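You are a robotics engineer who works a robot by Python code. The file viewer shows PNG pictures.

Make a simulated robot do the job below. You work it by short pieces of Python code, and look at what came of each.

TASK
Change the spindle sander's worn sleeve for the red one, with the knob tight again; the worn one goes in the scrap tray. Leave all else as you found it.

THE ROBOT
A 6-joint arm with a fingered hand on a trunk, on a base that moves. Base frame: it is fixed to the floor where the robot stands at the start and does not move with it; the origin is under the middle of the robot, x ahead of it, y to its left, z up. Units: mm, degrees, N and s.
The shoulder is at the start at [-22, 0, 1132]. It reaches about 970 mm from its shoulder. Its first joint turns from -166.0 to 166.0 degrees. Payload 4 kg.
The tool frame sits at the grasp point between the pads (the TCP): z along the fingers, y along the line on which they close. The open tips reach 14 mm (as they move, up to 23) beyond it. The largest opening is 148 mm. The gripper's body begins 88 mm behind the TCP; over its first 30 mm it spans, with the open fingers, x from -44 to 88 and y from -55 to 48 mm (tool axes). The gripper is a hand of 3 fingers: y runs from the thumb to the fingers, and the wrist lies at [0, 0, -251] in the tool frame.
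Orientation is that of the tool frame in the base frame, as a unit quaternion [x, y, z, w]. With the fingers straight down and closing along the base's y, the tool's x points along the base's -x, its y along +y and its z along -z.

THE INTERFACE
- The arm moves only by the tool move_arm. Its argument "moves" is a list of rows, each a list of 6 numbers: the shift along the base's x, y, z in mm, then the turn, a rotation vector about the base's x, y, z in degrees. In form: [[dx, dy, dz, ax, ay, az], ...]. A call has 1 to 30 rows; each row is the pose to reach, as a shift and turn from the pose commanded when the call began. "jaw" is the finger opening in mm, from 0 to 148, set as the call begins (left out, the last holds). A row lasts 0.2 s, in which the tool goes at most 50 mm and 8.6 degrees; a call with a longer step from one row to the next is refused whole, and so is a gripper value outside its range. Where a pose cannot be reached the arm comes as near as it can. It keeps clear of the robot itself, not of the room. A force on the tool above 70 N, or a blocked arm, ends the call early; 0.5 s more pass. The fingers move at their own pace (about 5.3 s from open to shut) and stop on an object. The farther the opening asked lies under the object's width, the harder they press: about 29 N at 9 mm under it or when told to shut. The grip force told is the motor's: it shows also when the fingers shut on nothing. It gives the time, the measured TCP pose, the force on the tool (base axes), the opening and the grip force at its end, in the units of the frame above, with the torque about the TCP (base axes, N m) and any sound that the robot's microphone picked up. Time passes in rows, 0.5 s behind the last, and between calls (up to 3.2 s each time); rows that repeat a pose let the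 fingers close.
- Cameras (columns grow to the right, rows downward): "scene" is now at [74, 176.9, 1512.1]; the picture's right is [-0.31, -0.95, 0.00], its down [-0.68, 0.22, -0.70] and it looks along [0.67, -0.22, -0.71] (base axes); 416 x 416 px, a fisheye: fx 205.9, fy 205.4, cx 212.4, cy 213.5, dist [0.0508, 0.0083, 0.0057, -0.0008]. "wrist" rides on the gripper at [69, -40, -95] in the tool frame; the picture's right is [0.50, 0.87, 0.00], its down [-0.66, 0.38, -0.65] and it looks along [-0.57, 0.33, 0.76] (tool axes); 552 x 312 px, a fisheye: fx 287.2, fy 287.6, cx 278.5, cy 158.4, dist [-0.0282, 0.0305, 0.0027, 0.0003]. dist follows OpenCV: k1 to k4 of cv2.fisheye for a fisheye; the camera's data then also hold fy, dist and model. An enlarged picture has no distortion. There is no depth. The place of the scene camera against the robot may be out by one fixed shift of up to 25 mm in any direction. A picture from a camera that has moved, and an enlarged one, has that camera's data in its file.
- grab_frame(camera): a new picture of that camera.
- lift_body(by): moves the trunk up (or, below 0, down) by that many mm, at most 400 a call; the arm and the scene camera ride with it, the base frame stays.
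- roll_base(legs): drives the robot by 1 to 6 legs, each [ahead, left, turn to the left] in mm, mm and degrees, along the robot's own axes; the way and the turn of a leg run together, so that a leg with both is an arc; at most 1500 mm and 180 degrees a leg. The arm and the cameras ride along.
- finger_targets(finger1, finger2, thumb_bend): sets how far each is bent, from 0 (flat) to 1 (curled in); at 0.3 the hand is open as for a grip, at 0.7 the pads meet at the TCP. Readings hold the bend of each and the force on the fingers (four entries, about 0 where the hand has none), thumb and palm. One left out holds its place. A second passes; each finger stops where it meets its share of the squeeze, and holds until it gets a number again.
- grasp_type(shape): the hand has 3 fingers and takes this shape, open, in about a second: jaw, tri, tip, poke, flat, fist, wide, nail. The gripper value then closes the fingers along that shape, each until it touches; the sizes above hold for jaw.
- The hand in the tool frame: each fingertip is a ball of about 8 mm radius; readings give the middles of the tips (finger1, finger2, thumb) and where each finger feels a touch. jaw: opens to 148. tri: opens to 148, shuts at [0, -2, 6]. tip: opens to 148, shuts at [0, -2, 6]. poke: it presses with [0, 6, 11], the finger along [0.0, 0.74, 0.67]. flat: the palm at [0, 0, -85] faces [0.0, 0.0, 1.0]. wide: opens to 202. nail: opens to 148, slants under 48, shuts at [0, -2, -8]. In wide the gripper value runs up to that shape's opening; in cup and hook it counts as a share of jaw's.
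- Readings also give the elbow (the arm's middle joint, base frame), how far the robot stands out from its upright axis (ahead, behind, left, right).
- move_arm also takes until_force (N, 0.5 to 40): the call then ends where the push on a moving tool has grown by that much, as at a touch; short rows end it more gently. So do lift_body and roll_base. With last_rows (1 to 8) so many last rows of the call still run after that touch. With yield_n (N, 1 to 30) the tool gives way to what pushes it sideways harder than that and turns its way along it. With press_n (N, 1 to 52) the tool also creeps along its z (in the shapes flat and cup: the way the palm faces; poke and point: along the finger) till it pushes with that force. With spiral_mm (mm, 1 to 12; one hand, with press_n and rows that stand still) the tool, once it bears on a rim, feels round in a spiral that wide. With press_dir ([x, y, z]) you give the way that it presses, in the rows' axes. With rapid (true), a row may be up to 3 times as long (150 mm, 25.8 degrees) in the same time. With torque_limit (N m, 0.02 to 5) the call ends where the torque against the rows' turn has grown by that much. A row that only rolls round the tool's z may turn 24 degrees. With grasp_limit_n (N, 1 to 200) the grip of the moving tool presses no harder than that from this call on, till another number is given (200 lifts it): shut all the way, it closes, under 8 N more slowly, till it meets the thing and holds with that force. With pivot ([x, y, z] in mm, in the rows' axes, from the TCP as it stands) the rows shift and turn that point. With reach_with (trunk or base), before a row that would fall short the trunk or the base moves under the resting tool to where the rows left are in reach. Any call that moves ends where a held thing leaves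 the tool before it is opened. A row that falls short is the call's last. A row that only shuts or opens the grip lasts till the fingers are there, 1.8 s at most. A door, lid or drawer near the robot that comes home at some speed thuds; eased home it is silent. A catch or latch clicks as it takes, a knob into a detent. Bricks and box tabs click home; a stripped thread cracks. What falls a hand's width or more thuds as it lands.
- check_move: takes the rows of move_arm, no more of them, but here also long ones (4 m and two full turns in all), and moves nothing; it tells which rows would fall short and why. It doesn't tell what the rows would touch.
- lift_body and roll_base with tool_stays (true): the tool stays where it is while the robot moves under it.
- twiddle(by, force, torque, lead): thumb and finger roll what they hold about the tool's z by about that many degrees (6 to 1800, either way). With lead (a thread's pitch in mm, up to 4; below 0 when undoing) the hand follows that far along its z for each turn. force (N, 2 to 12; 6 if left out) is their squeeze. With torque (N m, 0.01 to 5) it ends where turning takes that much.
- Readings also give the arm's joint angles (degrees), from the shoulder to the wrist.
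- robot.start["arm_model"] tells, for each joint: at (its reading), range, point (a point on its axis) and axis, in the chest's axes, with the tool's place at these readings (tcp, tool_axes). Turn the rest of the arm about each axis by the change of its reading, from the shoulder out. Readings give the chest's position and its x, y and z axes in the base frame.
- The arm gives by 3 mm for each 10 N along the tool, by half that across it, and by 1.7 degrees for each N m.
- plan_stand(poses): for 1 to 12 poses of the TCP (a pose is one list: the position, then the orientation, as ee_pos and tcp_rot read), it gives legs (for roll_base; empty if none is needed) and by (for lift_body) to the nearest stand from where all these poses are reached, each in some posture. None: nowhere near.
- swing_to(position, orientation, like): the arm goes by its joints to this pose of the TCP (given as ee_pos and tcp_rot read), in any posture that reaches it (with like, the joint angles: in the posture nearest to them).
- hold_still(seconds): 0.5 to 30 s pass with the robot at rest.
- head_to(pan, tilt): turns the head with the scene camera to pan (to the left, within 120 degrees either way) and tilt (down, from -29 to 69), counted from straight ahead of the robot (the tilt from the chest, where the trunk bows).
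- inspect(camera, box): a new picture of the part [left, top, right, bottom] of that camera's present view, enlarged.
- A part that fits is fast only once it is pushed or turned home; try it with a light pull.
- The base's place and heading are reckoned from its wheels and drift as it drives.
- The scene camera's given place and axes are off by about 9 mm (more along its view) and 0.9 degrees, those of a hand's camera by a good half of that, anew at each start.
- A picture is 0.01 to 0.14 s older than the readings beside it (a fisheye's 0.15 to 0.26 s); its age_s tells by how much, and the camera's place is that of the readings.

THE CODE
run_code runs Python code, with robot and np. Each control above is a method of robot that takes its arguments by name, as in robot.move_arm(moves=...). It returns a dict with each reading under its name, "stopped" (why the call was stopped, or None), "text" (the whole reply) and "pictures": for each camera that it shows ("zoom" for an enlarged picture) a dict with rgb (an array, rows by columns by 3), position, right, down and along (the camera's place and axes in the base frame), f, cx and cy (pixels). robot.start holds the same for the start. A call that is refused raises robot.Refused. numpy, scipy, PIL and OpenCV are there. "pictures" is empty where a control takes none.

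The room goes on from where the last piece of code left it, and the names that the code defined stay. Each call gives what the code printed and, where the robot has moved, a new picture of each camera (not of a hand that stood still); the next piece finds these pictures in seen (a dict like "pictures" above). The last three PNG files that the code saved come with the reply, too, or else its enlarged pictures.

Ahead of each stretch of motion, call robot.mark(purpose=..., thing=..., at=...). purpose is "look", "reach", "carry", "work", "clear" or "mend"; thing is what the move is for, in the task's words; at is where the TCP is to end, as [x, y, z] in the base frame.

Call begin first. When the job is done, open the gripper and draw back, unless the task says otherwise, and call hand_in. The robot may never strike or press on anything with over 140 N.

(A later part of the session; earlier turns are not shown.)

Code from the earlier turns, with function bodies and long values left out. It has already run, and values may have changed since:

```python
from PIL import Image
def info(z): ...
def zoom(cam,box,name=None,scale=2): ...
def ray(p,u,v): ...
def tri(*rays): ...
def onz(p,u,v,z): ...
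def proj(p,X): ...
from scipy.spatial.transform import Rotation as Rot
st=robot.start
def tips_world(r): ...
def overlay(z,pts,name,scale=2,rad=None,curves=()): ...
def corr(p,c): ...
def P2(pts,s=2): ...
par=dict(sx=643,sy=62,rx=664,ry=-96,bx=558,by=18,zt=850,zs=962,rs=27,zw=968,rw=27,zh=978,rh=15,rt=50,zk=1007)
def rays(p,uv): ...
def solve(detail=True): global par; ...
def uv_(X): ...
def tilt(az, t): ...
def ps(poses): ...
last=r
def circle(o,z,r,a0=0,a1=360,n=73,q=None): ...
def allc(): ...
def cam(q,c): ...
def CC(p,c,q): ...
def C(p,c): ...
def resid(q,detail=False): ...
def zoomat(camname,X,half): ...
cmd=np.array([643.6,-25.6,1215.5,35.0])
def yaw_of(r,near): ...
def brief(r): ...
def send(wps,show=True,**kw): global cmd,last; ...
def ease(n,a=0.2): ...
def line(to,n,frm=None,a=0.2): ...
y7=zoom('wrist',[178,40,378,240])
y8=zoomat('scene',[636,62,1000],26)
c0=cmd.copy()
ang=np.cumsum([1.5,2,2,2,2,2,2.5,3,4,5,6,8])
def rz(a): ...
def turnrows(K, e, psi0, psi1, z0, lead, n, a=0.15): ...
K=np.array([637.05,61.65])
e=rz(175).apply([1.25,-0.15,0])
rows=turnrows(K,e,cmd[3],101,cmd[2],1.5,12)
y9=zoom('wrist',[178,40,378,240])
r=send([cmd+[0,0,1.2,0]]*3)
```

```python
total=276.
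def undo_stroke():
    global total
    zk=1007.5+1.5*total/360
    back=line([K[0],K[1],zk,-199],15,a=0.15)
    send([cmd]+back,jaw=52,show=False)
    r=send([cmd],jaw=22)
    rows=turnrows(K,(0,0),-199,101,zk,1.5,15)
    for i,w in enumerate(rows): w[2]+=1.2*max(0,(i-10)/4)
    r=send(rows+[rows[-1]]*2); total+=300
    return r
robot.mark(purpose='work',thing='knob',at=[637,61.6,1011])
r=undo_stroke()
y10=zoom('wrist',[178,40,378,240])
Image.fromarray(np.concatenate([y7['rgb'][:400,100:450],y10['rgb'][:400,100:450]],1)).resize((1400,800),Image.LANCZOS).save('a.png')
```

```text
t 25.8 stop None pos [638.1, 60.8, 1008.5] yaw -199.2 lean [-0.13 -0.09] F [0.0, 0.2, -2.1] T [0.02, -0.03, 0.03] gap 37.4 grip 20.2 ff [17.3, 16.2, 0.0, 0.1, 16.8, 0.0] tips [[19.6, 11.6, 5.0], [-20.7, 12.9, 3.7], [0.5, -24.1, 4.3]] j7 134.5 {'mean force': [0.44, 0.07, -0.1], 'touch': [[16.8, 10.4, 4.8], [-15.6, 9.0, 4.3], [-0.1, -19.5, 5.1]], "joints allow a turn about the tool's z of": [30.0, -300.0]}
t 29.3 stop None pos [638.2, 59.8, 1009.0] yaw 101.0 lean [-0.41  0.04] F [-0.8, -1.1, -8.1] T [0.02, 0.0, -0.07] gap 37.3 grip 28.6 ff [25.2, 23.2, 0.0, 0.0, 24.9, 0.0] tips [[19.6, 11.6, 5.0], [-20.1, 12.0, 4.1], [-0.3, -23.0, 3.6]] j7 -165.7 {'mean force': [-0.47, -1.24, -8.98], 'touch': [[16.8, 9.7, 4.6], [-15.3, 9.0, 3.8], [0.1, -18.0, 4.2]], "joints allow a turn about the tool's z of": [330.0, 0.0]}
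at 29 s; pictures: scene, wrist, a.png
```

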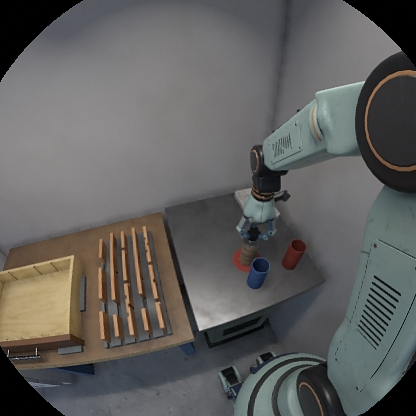

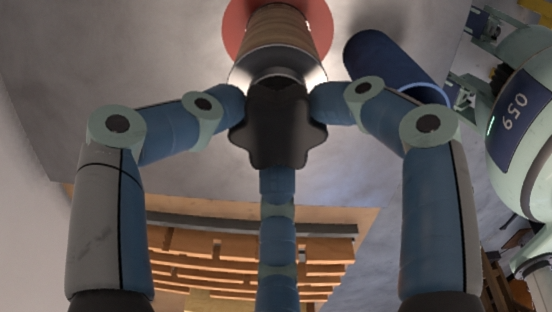

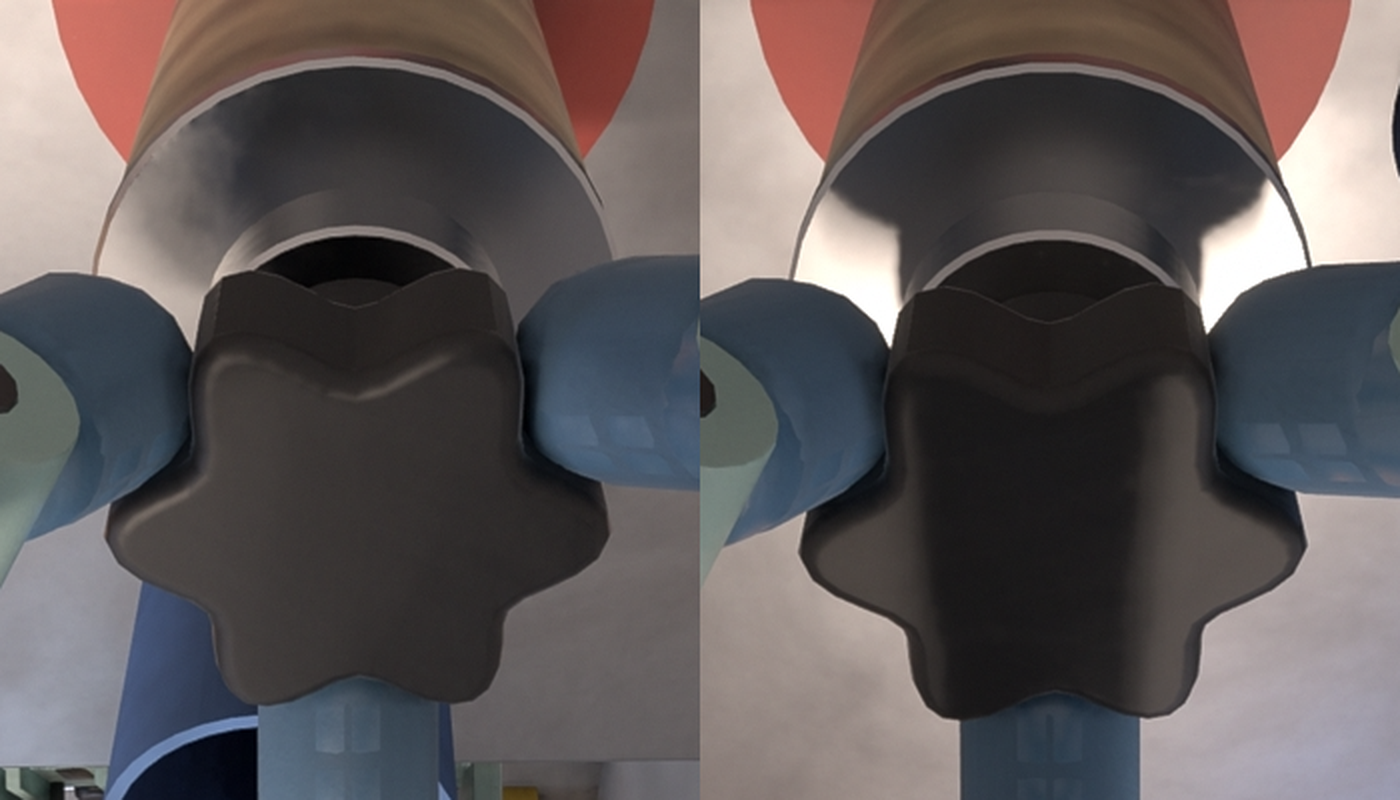

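```python
def rise(z,knobpts,hubtop,washtop):
    p=C(z,'w')
    # place the camera sideways by the washer's near edge, then cut the knob's far edge with its known radius
    a=-p['along'].copy();a[2]=0;a/=np.linalg.norm(a)
    ax=onz(p,*hubtop,par['zh'])-a*par['rh']
    o,d=ray(p,*knobpts); t=((ax-o)@a-19.2)/(d@a); return (o+t*d)[2]
f=lambda u,v:np.array([u/2+100,v/2])
print(rise(y7,f(357,702),f(357,226),None),rise(y9,f(357,704),f(357,224),None),rise(y10,f(355,717),f(355,230),None))
y11=zoomat('scene',[636,62,1000],26)
Image.fromarray(np.concatenate([y8['rgb'][130:330,110:290],y11['rgb'][130:330,110:290]],1)).resize((1440,800),Image.LANCZOS).save('a.png')
```

```text
1009.3524778948506 1009.8392091002386 1011.0884702392327
at 29 s; pictures: a.png
```

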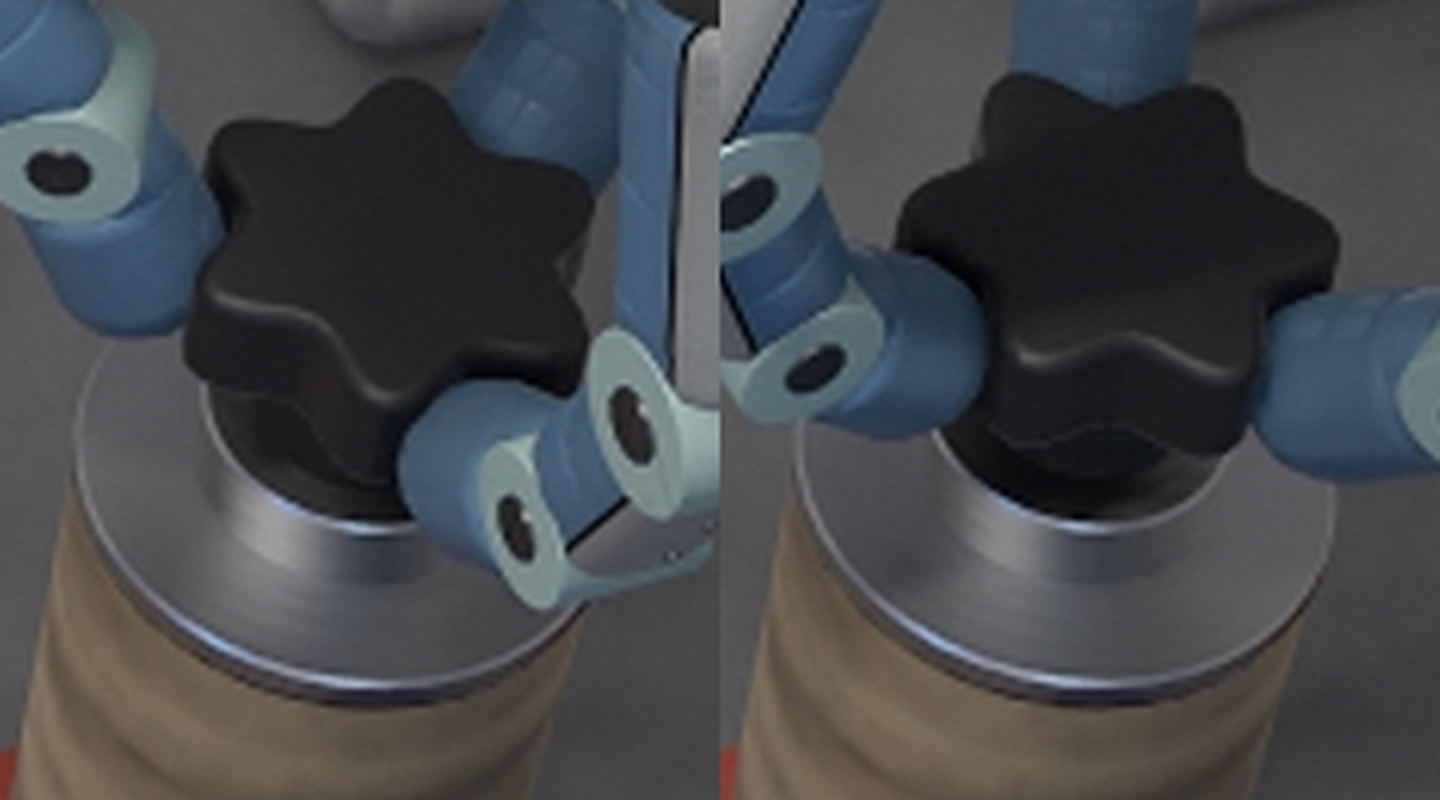

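```python
def undo_stroke():
    global total
    zk=1007.5+1.5*total/360
    back=line([K[0],K[1],zk,-199],15,a=0.15)
    send([cmd]+back,jaw=52,show=False)
    r=send([cmd],jaw=22,grasp_limit_n=18)
    rows=turnrows(K,(0,0),-199,101,zk,1.5,15)
    for i,w in enumerate(rows): w[2]+=1.2*max(0,(i-10)/4)
    r=send(rows+[rows[-1]]*2); total+=300
    return r
r=undo_stroke()
y12=zoomat('scene',[636,62,1000],26)
Image.fromarray(np.concatenate([y11['rgb'][130:330,110:290],y12['rgb'][130:330,110:290]],1)).resize((1440,800),Image.LANCZOS).save('a.png')
```

```text
t 36.0 stop None pos [637.8, 60.9, 1009.7] yaw -198.8 lean [-0.23  0.04] F [0.1, 0.1, 0.4] T [-0.01, 0.01, -0.01] gap 34.3 grip 18.1 ff [15.4, 16.0, 0.0, 0.1, 15.1, 0.0] tips [[21.3, 11.5, 6.0], [-21.0, 12.1, 5.4], [0.3, -23.3, 5.2]] j7 134.1 {'mean force': [-0.18, -0.23, -0.12], 'touch': [[17.5, 9.8, 6.3], [-16.9, 10.4, 5.1], [0.2, -17.9, 5.1]], "joints allow a turn about the tool's z of": [30.0, -300.0]}
t 39.5 stop None pos [637.3, 60.4, 1011.4] yaw 101.1 lean [-0.06 -0.25] F [-2.5, -1.0, -3.3] T [0.02, 0.02, -0.02] gap 34.9 grip 18.4 ff [15.9, 15.1, 0.1, 0.0, 13.4, 0.0] tips [[21.3, 11.5, 6.0], [-21.0, 12.1, 5.4], [-0.2, -23.8, 5.2]] j7 -165.3 {'mean force': [-1.38, -0.94, -3.52], 'touch': [[17.5, 9.5, 6.4], [-15.8, 9.6, 4.7], [0.7, -18.8, 5.1]], "joints allow a turn about the tool's z of": [330.0, 0.0]}
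at 40 s; pictures: scene, wrist, a.png
```

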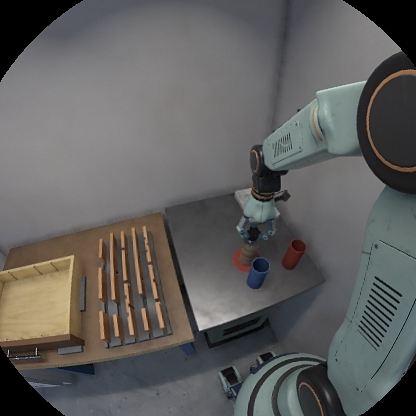

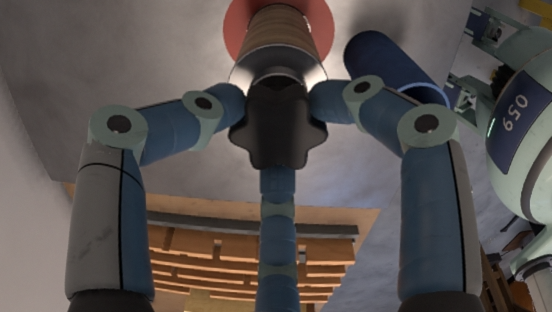

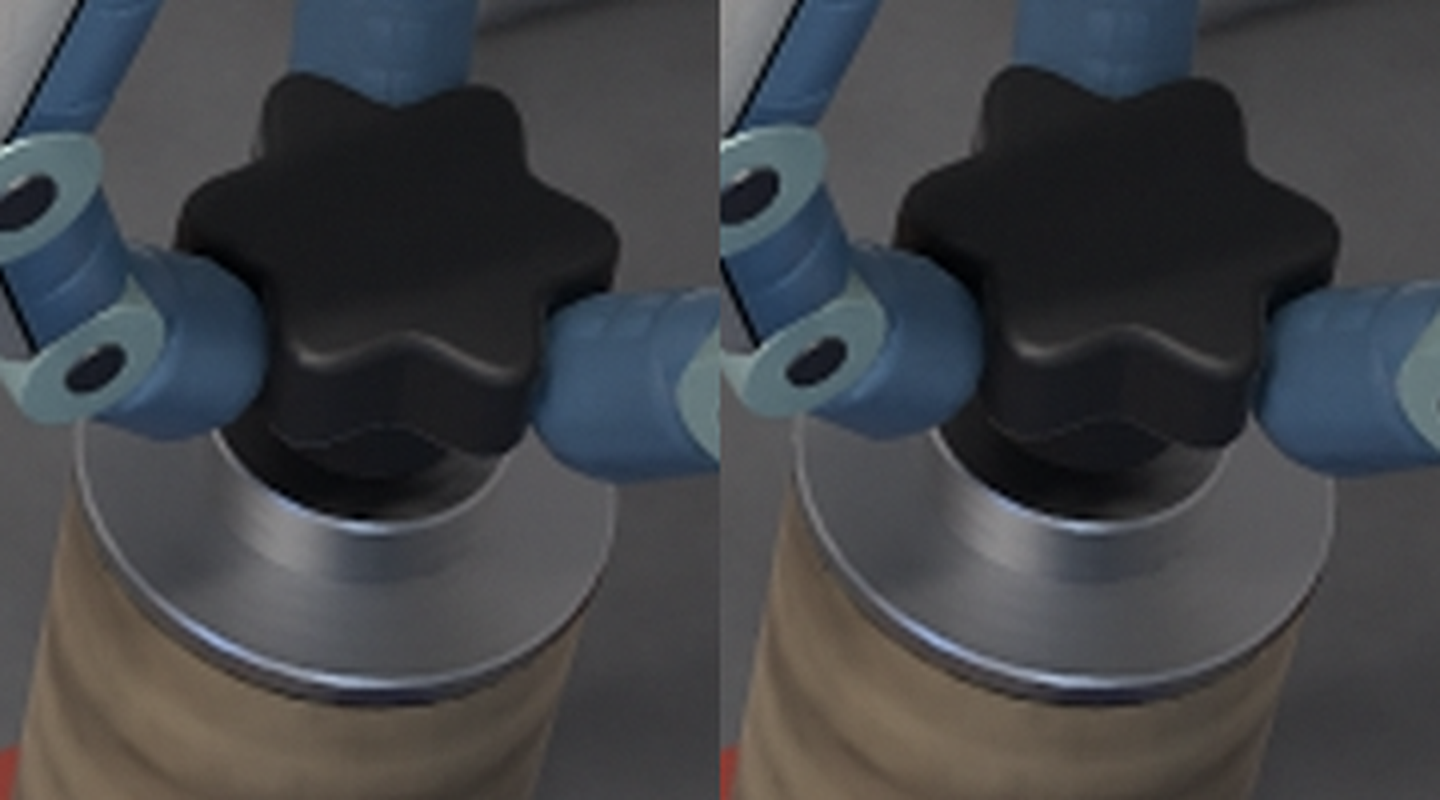

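```python
for i in range(3):
    r=undo_stroke(); print(total)
    if r['stopped'] or r['mean force'][2]>-2.0: break
y13=zoomat('scene',[636,62,1000],26)
Image.fromarray(np.concatenate([y12['rgb'][130:330,110:290],y13['rgb'][130:330,110:290]],1)).resize((1440,800),Image.LANCZOS).save('a.png')
```

```text
t 45.3 stop None pos [637.9, 59.5, 1010.2] yaw -198.9 lean [-0.02 -0.11] F [-0.1, 0.6, -0.6] T [0.0, 0.02, -0.02] gap 36.5 grip 18.5 ff [14.9, 14.3, 0.1, 0.0, 14.5, 0.0] tips [[21.4, 12.0, 5.4], [-21.8, 12.1, 5.5], [0.4, -24.0, 4.9]] j7 134.6 {'mean force': [-0.04, -0.07, 0.26], 'touch': [[17.2, 10.7, 5.1], [-16.7, 9.7, 4.7], [0.1, -18.7, 5.2]], "joints allow a turn about the tool's z of": [30.0, -300.0]}
t 48.8 stop None pos [637.1, 60.4, 1012.4] yaw 101.1 lean [-0.16 -0.02] F [-1.1, -0.6, -2.8] T [-0.02, 0.02, -0.02] gap 36.5 grip 18.3 ff [14.8, 13.8, 0.0, 0.0, 14.3, 0.0] tips [[21.4, 12.0, 5.4], [-21.8, 12.1, 5.5], [0.4, -24.0, 4.9]] j7 -165.6 {'mean force': [-0.9, -0.5, -2.69], 'touch': [[17.2, 9.2, 4.9], [-17.0, 8.2, 5.2], [-0.8, -18.7, 4.8]], "joints allow a turn about the tool's z of": [330.0, 0.0]}
1176.0
t 54.7 stop None pos [638.8, 60.7, 1012.8] yaw -198.9 lean [-0.24 -0.08] F [-0.4, 0.0, -0.4] T [0.03, 0.02, 0.0] gap 34.7 grip 12.6 ff [10.7, 9.8, 0.0, 0.0, 9.5, 0.0] tips [[21.5, 11.4, 5.5], [-22.0, 11.7, 4.8], [0.2, -23.7, 4.5]] j7 134.5 {'mean force': [0.12, -0.76, 0.03], 'touch': [[16.9, 10.4, 5.8], [-16.8, 9.0, 4.7], [1.0, -17.9, 4.3]], "joints allow a turn about the tool's z of": [30.0, -300.0]}
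t 59.0 stop None pos [637.3, 61.1, 1016.1] yaw 100.7 lean [-0.06 -0.25] F [0.2, -0.1, 0.0] T [0.0, 0.02, 0.0] gap 34.7 grip 13.1 ff [12.3, 11.6, 0.0, 0.0, 11.0, 0.0] tips [[22.0, 11.8, 6.6], [-20.8, 12.7, 4.5], [0.2, -23.7, 4.5]] j7 -164.8 {'mean force': [0.21, -0.16, -0.15], 'touch': [[17.4, 9.9, 6.6], [-17.0, 8.7, 4.8], [-0.1, -18.6, 5.1]], "joints allow a turn about the tool's z of": [330.0, 0.0]}
1476.0
at 59 s; pictures: scene, wrist, a.png
```

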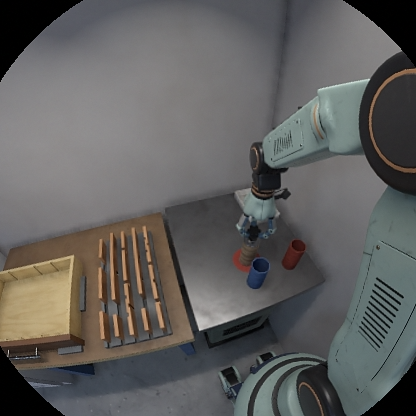

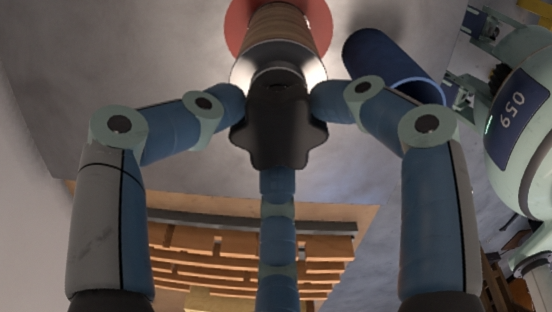

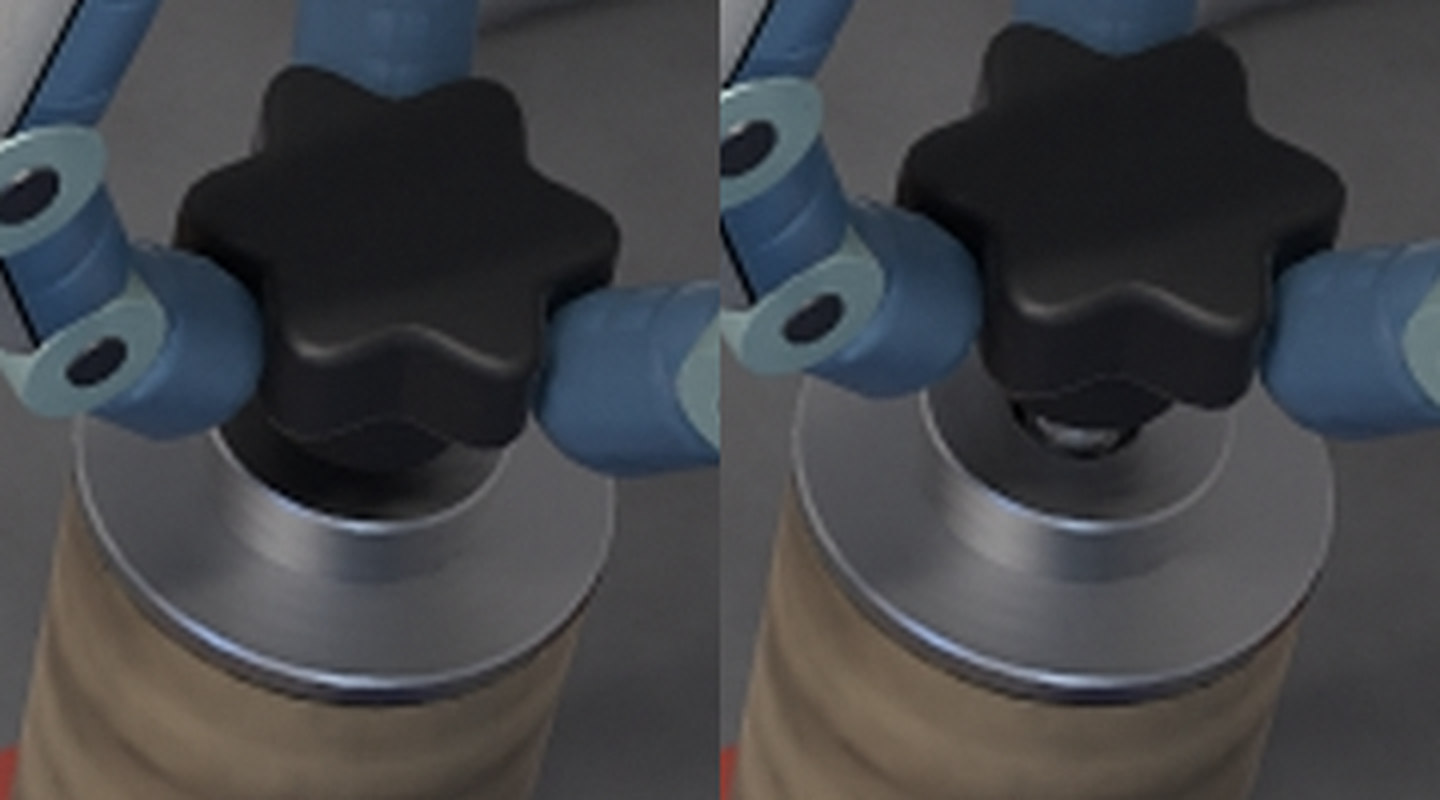

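```python
PK=np.array([632.,200.]); PW=np.array([545.,175.])
robot.mark(purpose='carry',thing='knob',at=[632,200,876])
r=send([cmd+[0,0,d,0] for d in(3,7,12,17,22,27,32)],until_force=6)
y14=zoomat('scene',[636,62,1010],26); y15=zoom('wrist',[198,10,358,170])
overlay(C(y14,'n'),[],'a.png');overlay(C(y15,'w'),[],'b.png')
```

```text
t 60.9 stop None pos [637.5, 60.2, 1048.3] yaw 100.7 lean [-0.06 -0.25] F [-0.3, 0.5, -0.5] T [0.03, 0.0, 0.01] gap 34.7 grip 12.9 ff [12.2, 11.3, 0.0, 0.0, 11.0, 0.0] tips [[22.0, 11.8, 6.6], [-20.8, 12.7, 4.5], [0.2, -23.7, 4.5]] j7 -165.0 {'touch': [[16.8, 10.0, 6.5], [-17.6, 8.8, 5.2], [1.0, -17.5, 4.6]], "joints allow a turn about the tool's z of": [330.0, 0.0]}
at 61 s; pictures: scene, wrist, a.png, b.png
```

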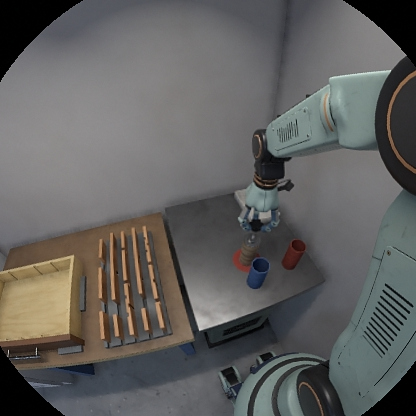

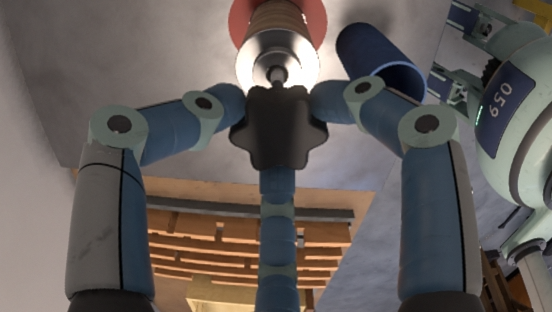

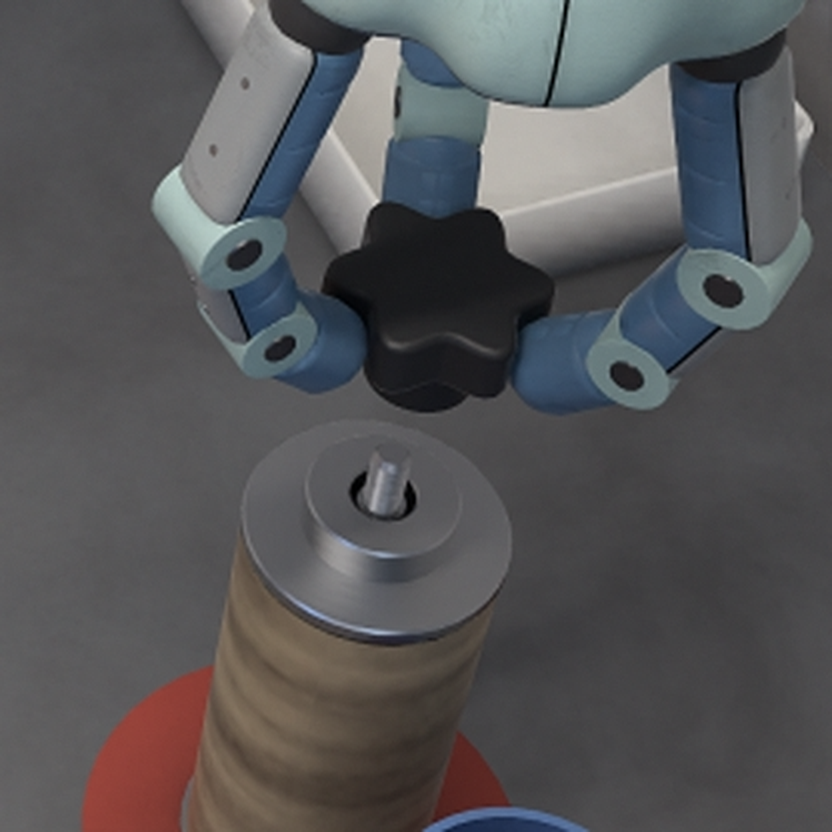

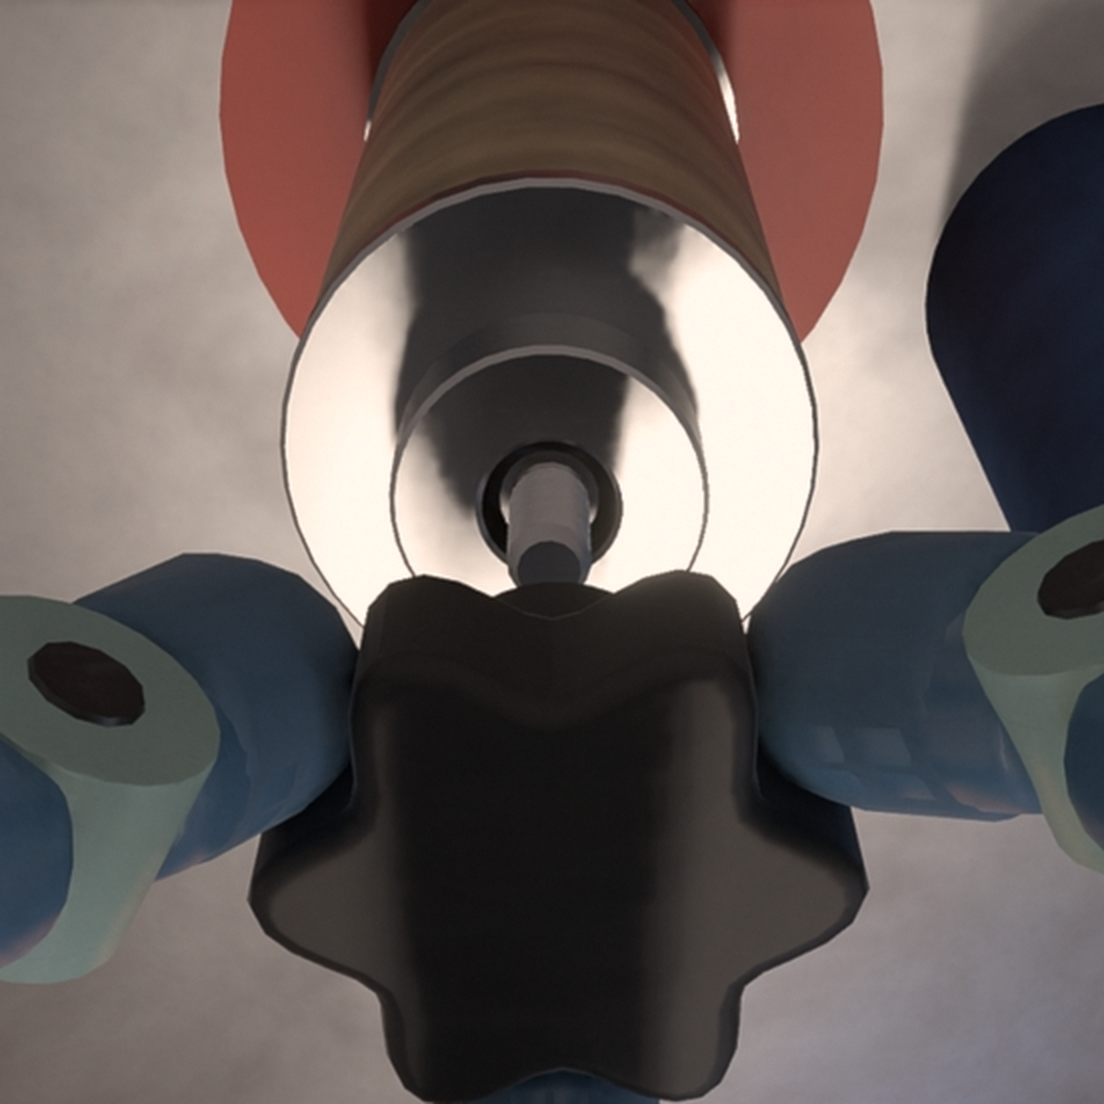

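```python
def bez(ctrl,n,a=0.25):
    P=np.array(ctrl,float); ts=np.linspace(0,1,400)
    def ev(t):
        Q=P.copy()
        while len(Q)>1: Q=Q[:-1]*(1-t)+Q[1:]*t
        return Q[0]
    X=np.array([ev(t) for t in ts]); s=np.r_[0,np.cumsum(np.linalg.norm(np.diff(X[:,:3],axis=0),axis=1))]; s/=s[-1]
    return [np.array([np.interp(q,s,X[:,k]) for k in range(4)]) for q in ease(n,a)]
knob_off_cmd=cmd.copy()
PK=np.array([595.,215.]); PW=np.array([700.,215.])
robot.mark(purpose='carry',thing='knob',at=[595,215,875])
r=send(bez([cmd,[*PK,1055,101],[*PK,1010,101],[*PK,886,101]],11))
r=send([cmd-[0,0,d,0] for d in np.arange(2,19,2)],until_force=3)
y16=zoomat('scene',[*PK,870],24); overlay(C(y16,'n'),[],'a.png')
```

```text
t 63.6 stop None pos [596.2, 212.9, 889.2] yaw 100.7 lean [-0.06 -0.25] F [0.6, 0.2, -0.4] T [0.0, 0.04, 0.0] gap 35.9 grip 12.7 ff [11.8, 11.2, 0.0, 0.0, 10.1, 0.0] tips [[20.7, 13.5, 6.1], [-20.8, 12.7, 4.5], [0.2, -23.7, 4.5]] j7 -144.0 {'touch': [[17.5, 10.1, 6.0], [-17.3, 9.6, 5.1], [-0.5, -18.2, 4.8]], "joints allow a turn about the tool's z of": [310.0, -20.0]}
t 65.8 stop stopped in row 9: the force on the tool changed by as much as was asked; the commanded pose now lies on the row's line, as far along as the tool got pos [595.7, 213.9, 873.8] yaw 100.7 lean [-0.06 -0.25] F [0.6, 0.4, 1.2] T [-0.03, -0.02, 0.0] gap 35.7 grip 15.0 ff [13.3, 12.3, 0.1, 0.0, 12.0, 0.1] tips [[21.2, 11.9, 5.8], [-20.8, 12.7, 4.5], [0.2, -23.7, 4.5]] j7 -144.0 {'touch': [[16.9, 11.0, 6.0], [-16.7, 10.3, 5.5], [-0.5, -17.8, 5.2]], "joints allow a turn about the tool's z of": [310.0, -20.0], 'stopped in row 9': "the force on the tool changed by as much as was asked; the commanded pose now lies on the row's line, as far along as the tool got"}
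at 66 s; pictures: scene, wrist, a.png
```

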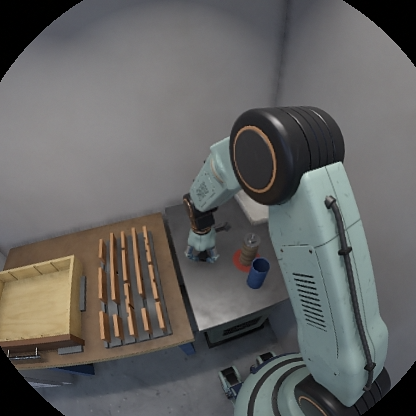

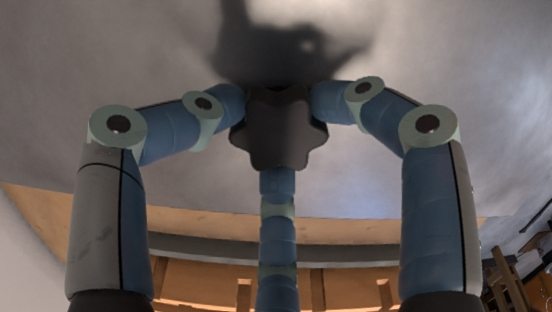

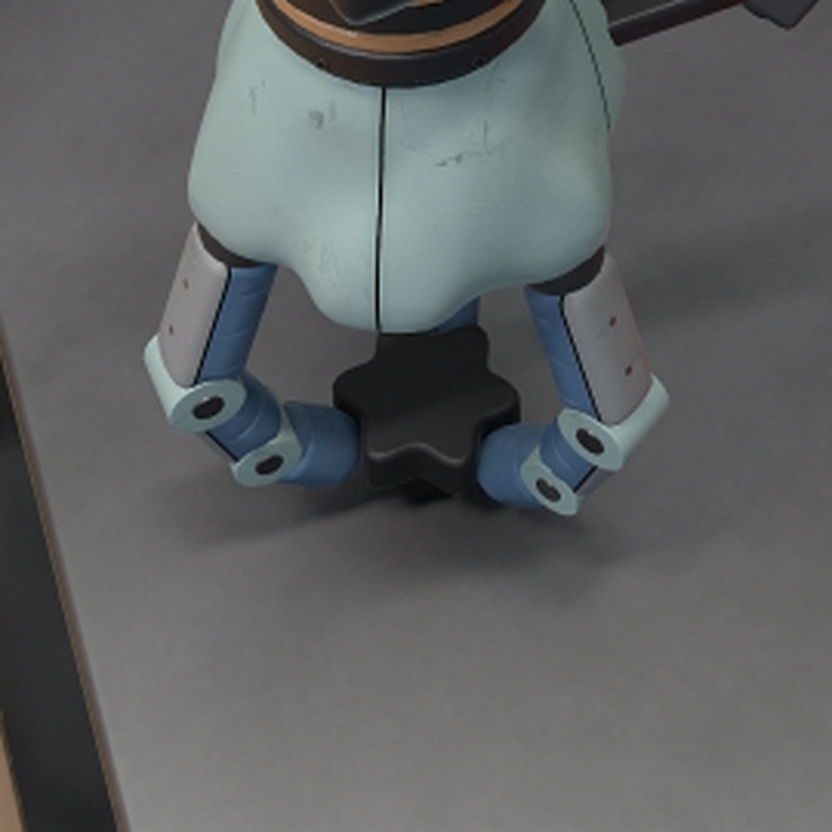

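```python
OFF=np.array([0.7,-1.2,0.9])
cmd=np.array([595,215,873.8-0.9,101.]); knob_put=cmd.copy()
def brief(r):
    print('t',r['time_s'],'stop',(r['stopped'] or '')[:70],'pos',r['ee_pos'],'yaw %.1f'%yaw_of(r,-55.5-r['joint angles'][0]-r['joint angles'][6]),'F',r['ft_force'],'meanF',r.get('mean force'),'T',r['torque'],'gap',r['finger_gap'],'grip',r['grasp_force'],'ff',r['finger forces'],'tips',r['fingertips'],'touch',r.get('touch'),'j7',r['joint angles'][6],{k:v for k,v in r.items() if k not in st and k not in('touch','mean force') and not k.startswith(('joints allow','stopped'))})
def send(wps,show=True,**kw):
    global cmd,last
    wps=np.atleast_2d(np.array(wps,float))
    rows=[[*(w[:3]-cmd[:3]),0,0,w[3]-cmd[3]] for w in wps]
    r=robot.move_arm(moves=[[round(float(a),3) for a in row] for row in rows],**kw); last=r
    if r['stopped']:
        m=np.array([*(np.array(r['ee_pos'])-OFF),yaw_of(r,-55.5-r['joint angles'][0]-r['joint angles'][6])])
        P=np.vstack([cmd,wps]); D=np.vstack([np.linspace(a,b,50) for a,b in zip(P[:-1],P[1:])])
        cmd=D[np.argmin(np.linalg.norm(D-m,axis=1))].copy()
    else: cmd=wps[-1].copy()
    if show or r['stopped']: brief(r)
    return r
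robot.mark(purpose='clear',thing='knob',at=[595,215,900])
send([cmd]+[cmd+[0,0,d,0] for d in(5,16,32)],jaw=52)
yk=zoom('wrist',[198,10,358,170]); kpos_pic=last
robot.mark(purpose='reach',thing='washer',at=[637,61,985])
r=send(bez([cmd,[*PK,1040,101],[*K,1075,101],[*K,998,101]],10),jaw=38)
y17=zoom('wrist',[178,20,378,220]); y18=zoomat('scene',[636,62,985],24); y19=zoomat('scene',[*PK,865],18)
overlay(C(y17,'w'),tips_world(last),'a.png',curves=allc()[:2],rad=8);overlay(C(y18,'n'),[],'b.png');overlay(C(y19,'n'),[],'c.png',scale=1)
```

```text
t 67.6 stop  pos [595.0, 212.6, 905.7] yaw 100.7 F [-0.1, -0.2, 0.8] meanF None T [0.01, 0.02, -0.02] gap 52.1 grip 0.2 ff [0.0, 0.0, 0.1, 0.0, 0.0, 0.0] tips [[30.4, 16.7, 6.0], [-30.1, 17.1, 4.1], [0.4, -33.9, 6.0]] touch None j7 -144.1 {}
t 70.0 stop  pos [637.3, 57.8, 1000.8] yaw 100.7 F [0.0, -0.2, -0.1] meanF None T [0.01, 0.02, -0.01] gap 36.7 grip 0.0 ff [0.0, 0.1, 0.0, 0.0, 0.0, 0.0] tips [[23.5, 12.9, 5.6], [-22.8, 12.6, 6.5], [0.7, -26.3, 6.2]] touch None j7 -165.2 {}
at 70 s; pictures: scene, wrist, a.png, b.png, c.png
```

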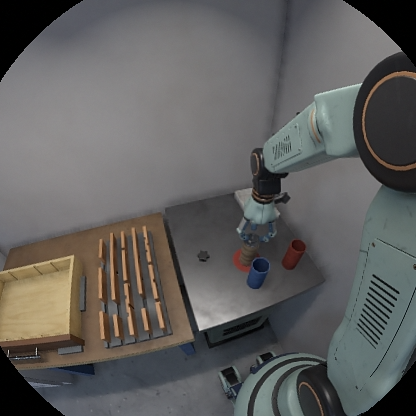

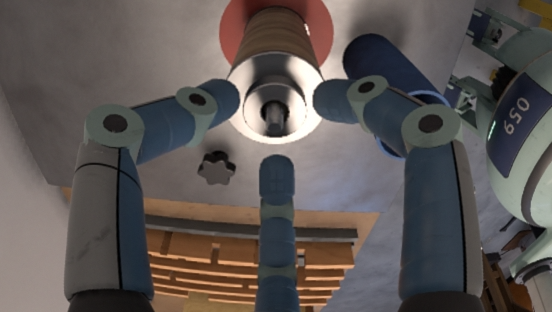

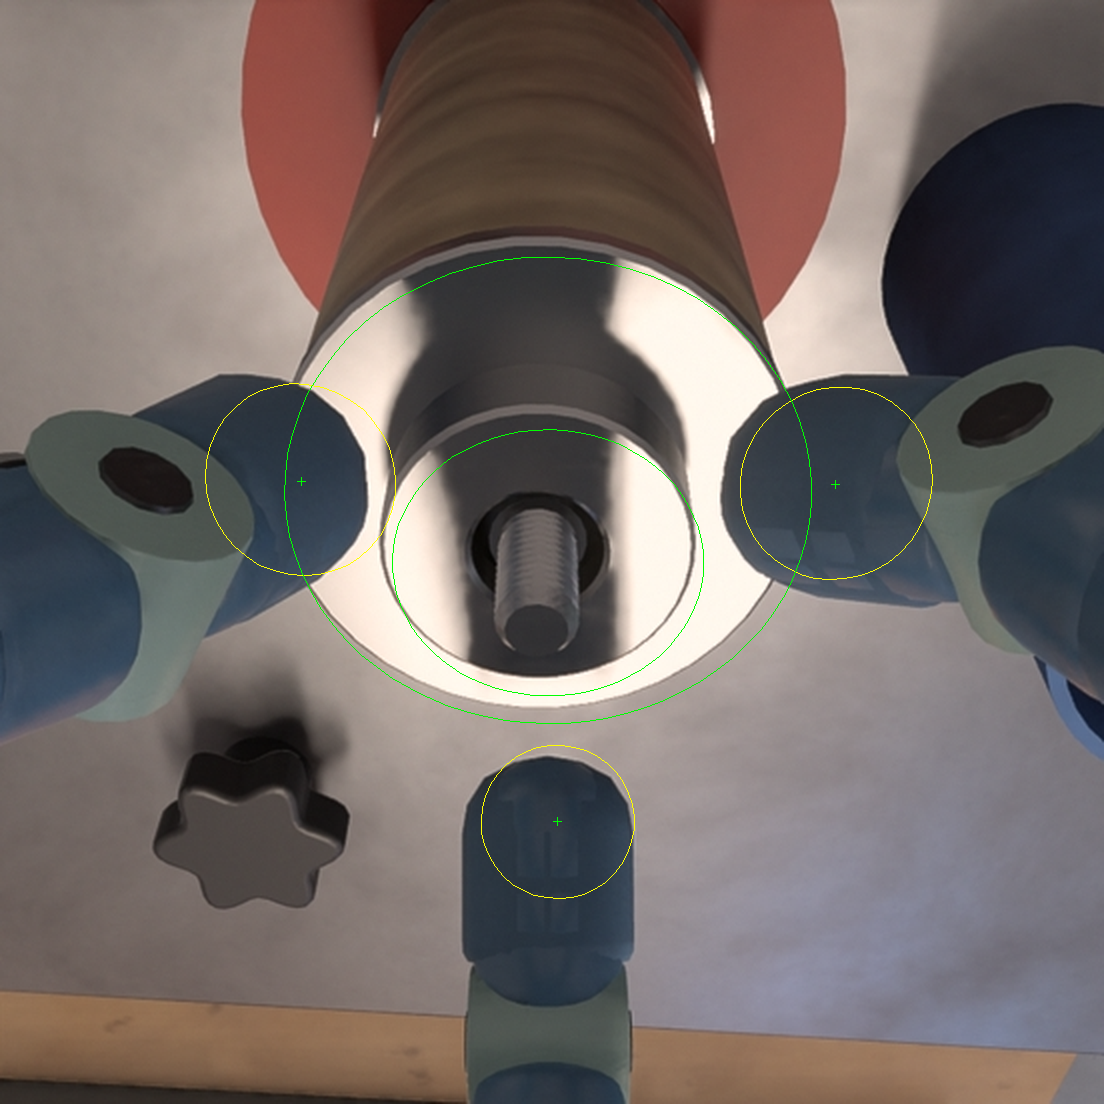

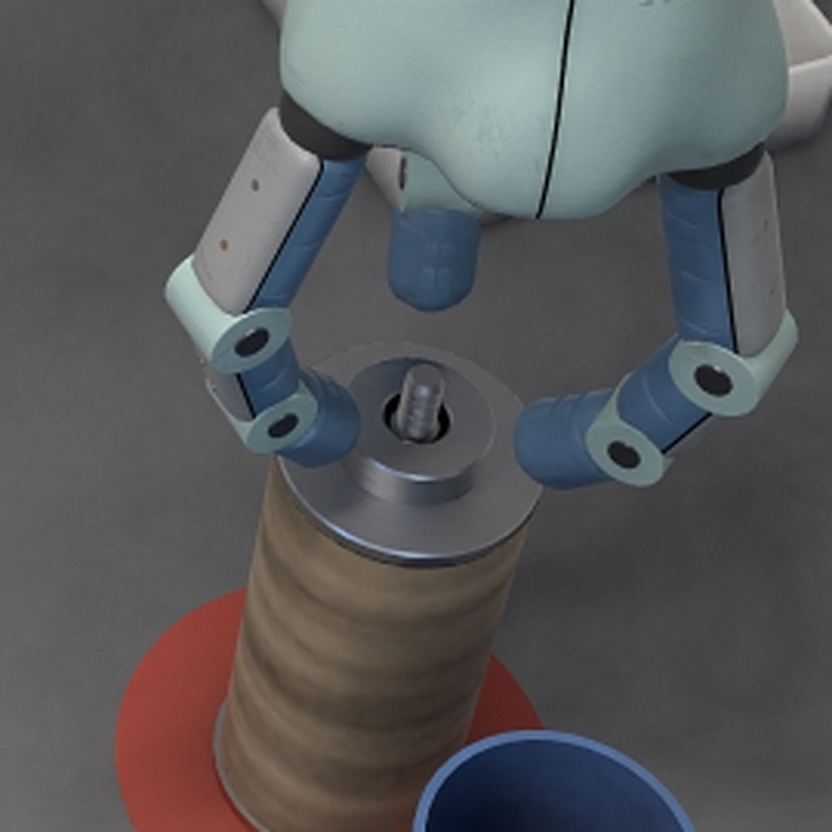

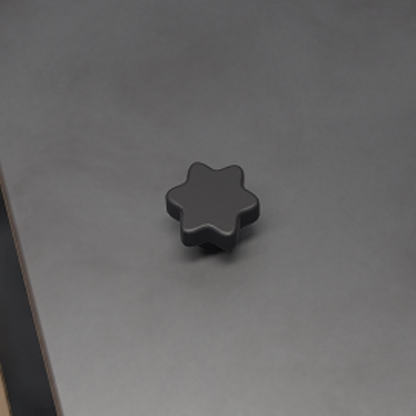

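```python
r=send([cmd+[0,min(d,4)*0.15,-d,0] for d in (3,6,8,10,11.5,13,14.5,16,17.5,19)],until_force=2.5)
print(cmd)
r=send([cmd]*2,jaw=20,grasp_limit_n=14)
y20=zoom('wrist',[178,40,378,240]); y21=zoomat('scene',[636,62,985],24)
overlay(C(y20,'w'),[],'a.png');overlay(C(y21,'n'),[],'b.png')
```

```text
t 71.9 stop stopped in row 7: the force on the tool changed by as much as was aske pos [636.9, 61.3, 989.3] yaw 100.7 F [0.0, 1.1, 1.2] meanF None T [0.02, 0.01, -0.01] gap 37.3 grip 0.0 ff [0.1, 0.5, 0.1, 0.0, 0.0, 0.0] tips [[24.3, 13.7, 6.2], [-22.8, 12.6, 6.5], [0.7, -26.3, 6.2]] touch [None, [-24.0, 12.3, 15.5], None] j7 -164.9 {}
[637.05        62.25       988.40816327 101.        ]
t 73.2 stop  pos [637.6, 60.9, 987.2] yaw 100.7 F [-0.2, -0.8, 0.6] meanF [-0.14, -0.65, 0.36] T [0.0, -0.03, 0.01] gap 28.1 grip 9.5 ff [8.3, 7.4, 0.0, 0.1, 7.4, 0.0] tips [[18.9, 11.1, 6.4], [-17.9, 9.8, 4.8], [-0.6, -20.9, 5.0]] touch [[14.1, 9.2, 5.6], [-13.7, 6.7, 5.0], [1.3, -15.1, 4.9]] j7 -164.9 {}
at 73 s; pictures: scene, wrist, a.png, b.png
```

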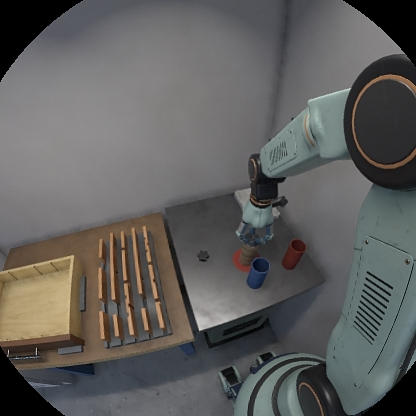

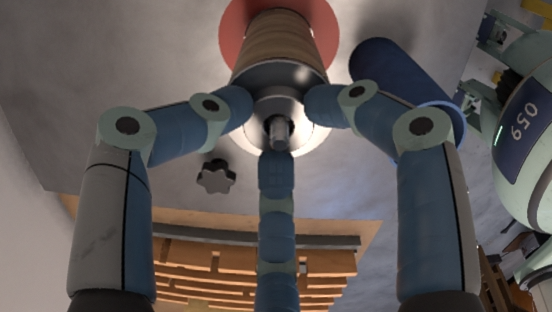

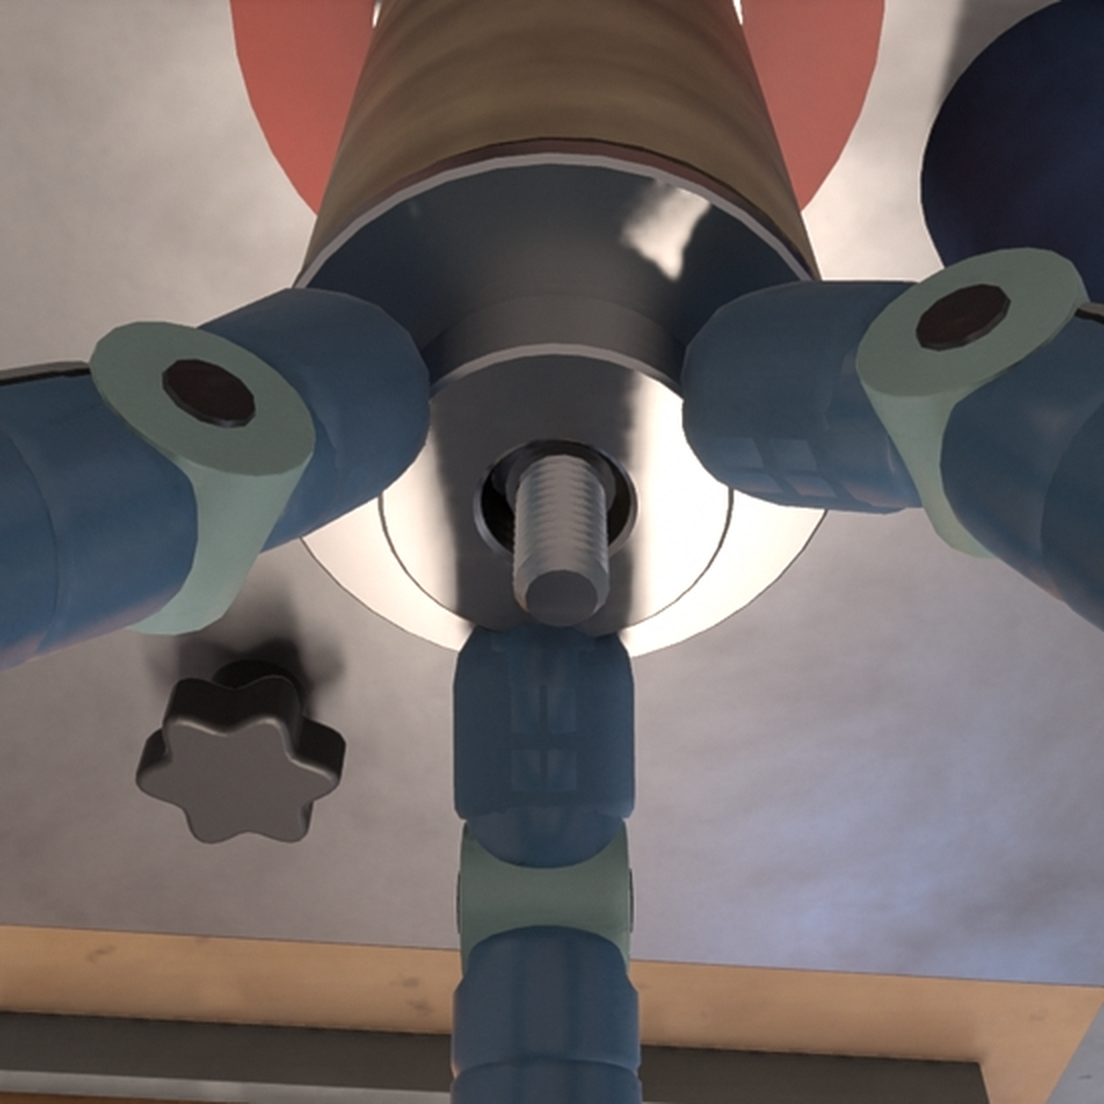

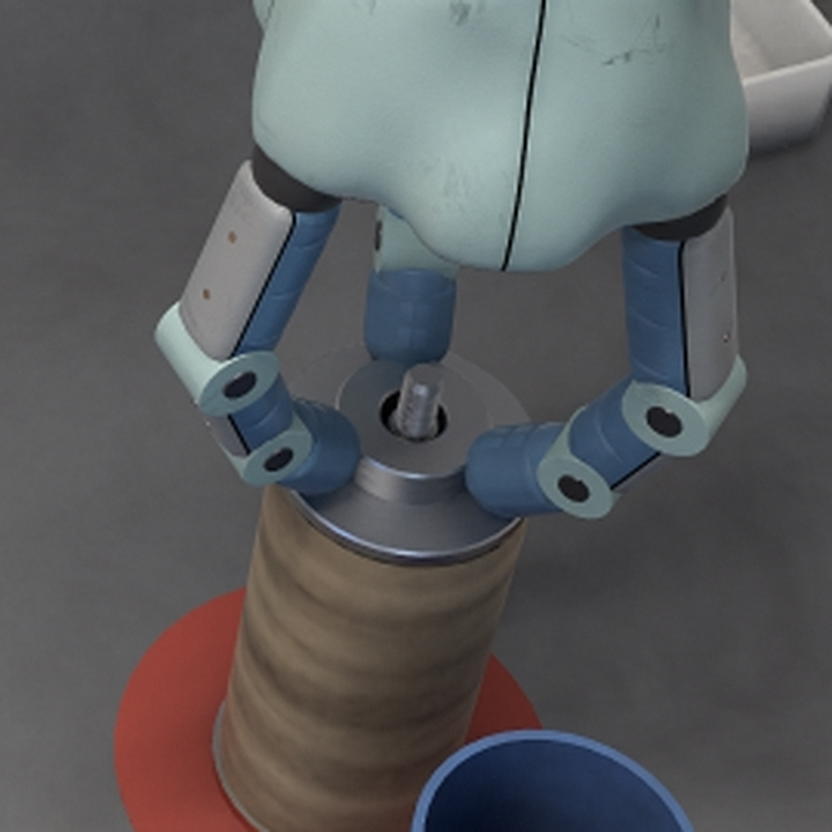

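```python
washer_grip=cmd.copy()
robot.mark(purpose='carry',thing='washer',at=[700,215,868])
r=send([cmd+[0,0,d,0] for d in(2,5,9,14,19,24,29,34,38)],until_force=6)
y22=zoom('wrist',[178,40,378,240]); y23=zoomat('scene',[636,62,1000],24)
overlay(C(y22,'w'),[],'a.png');overlay(C(y23,'n'),[],'b.png')
```

```text
t 75.4 stop  pos [636.9, 61.1, 1027.2] yaw 100.7 F [0.1, -0.4, -0.7] meanF None T [0.01, 0.0, 0.01] gap 28.4 grip 14.6 ff [12.1, 11.2, 0.2, 0.0, 11.5, 0.0] tips [[18.9, 11.1, 6.4], [-17.9, 9.8, 4.8], [-0.3, -20.0, 4.8]] touch [[14.5, 8.6, 6.3], [-14.4, 6.6, 5.0], [0.7, -15.2, 5.5]] j7 -164.9 {}
at 75 s; pictures: scene, wrist, a.png, b.png
```

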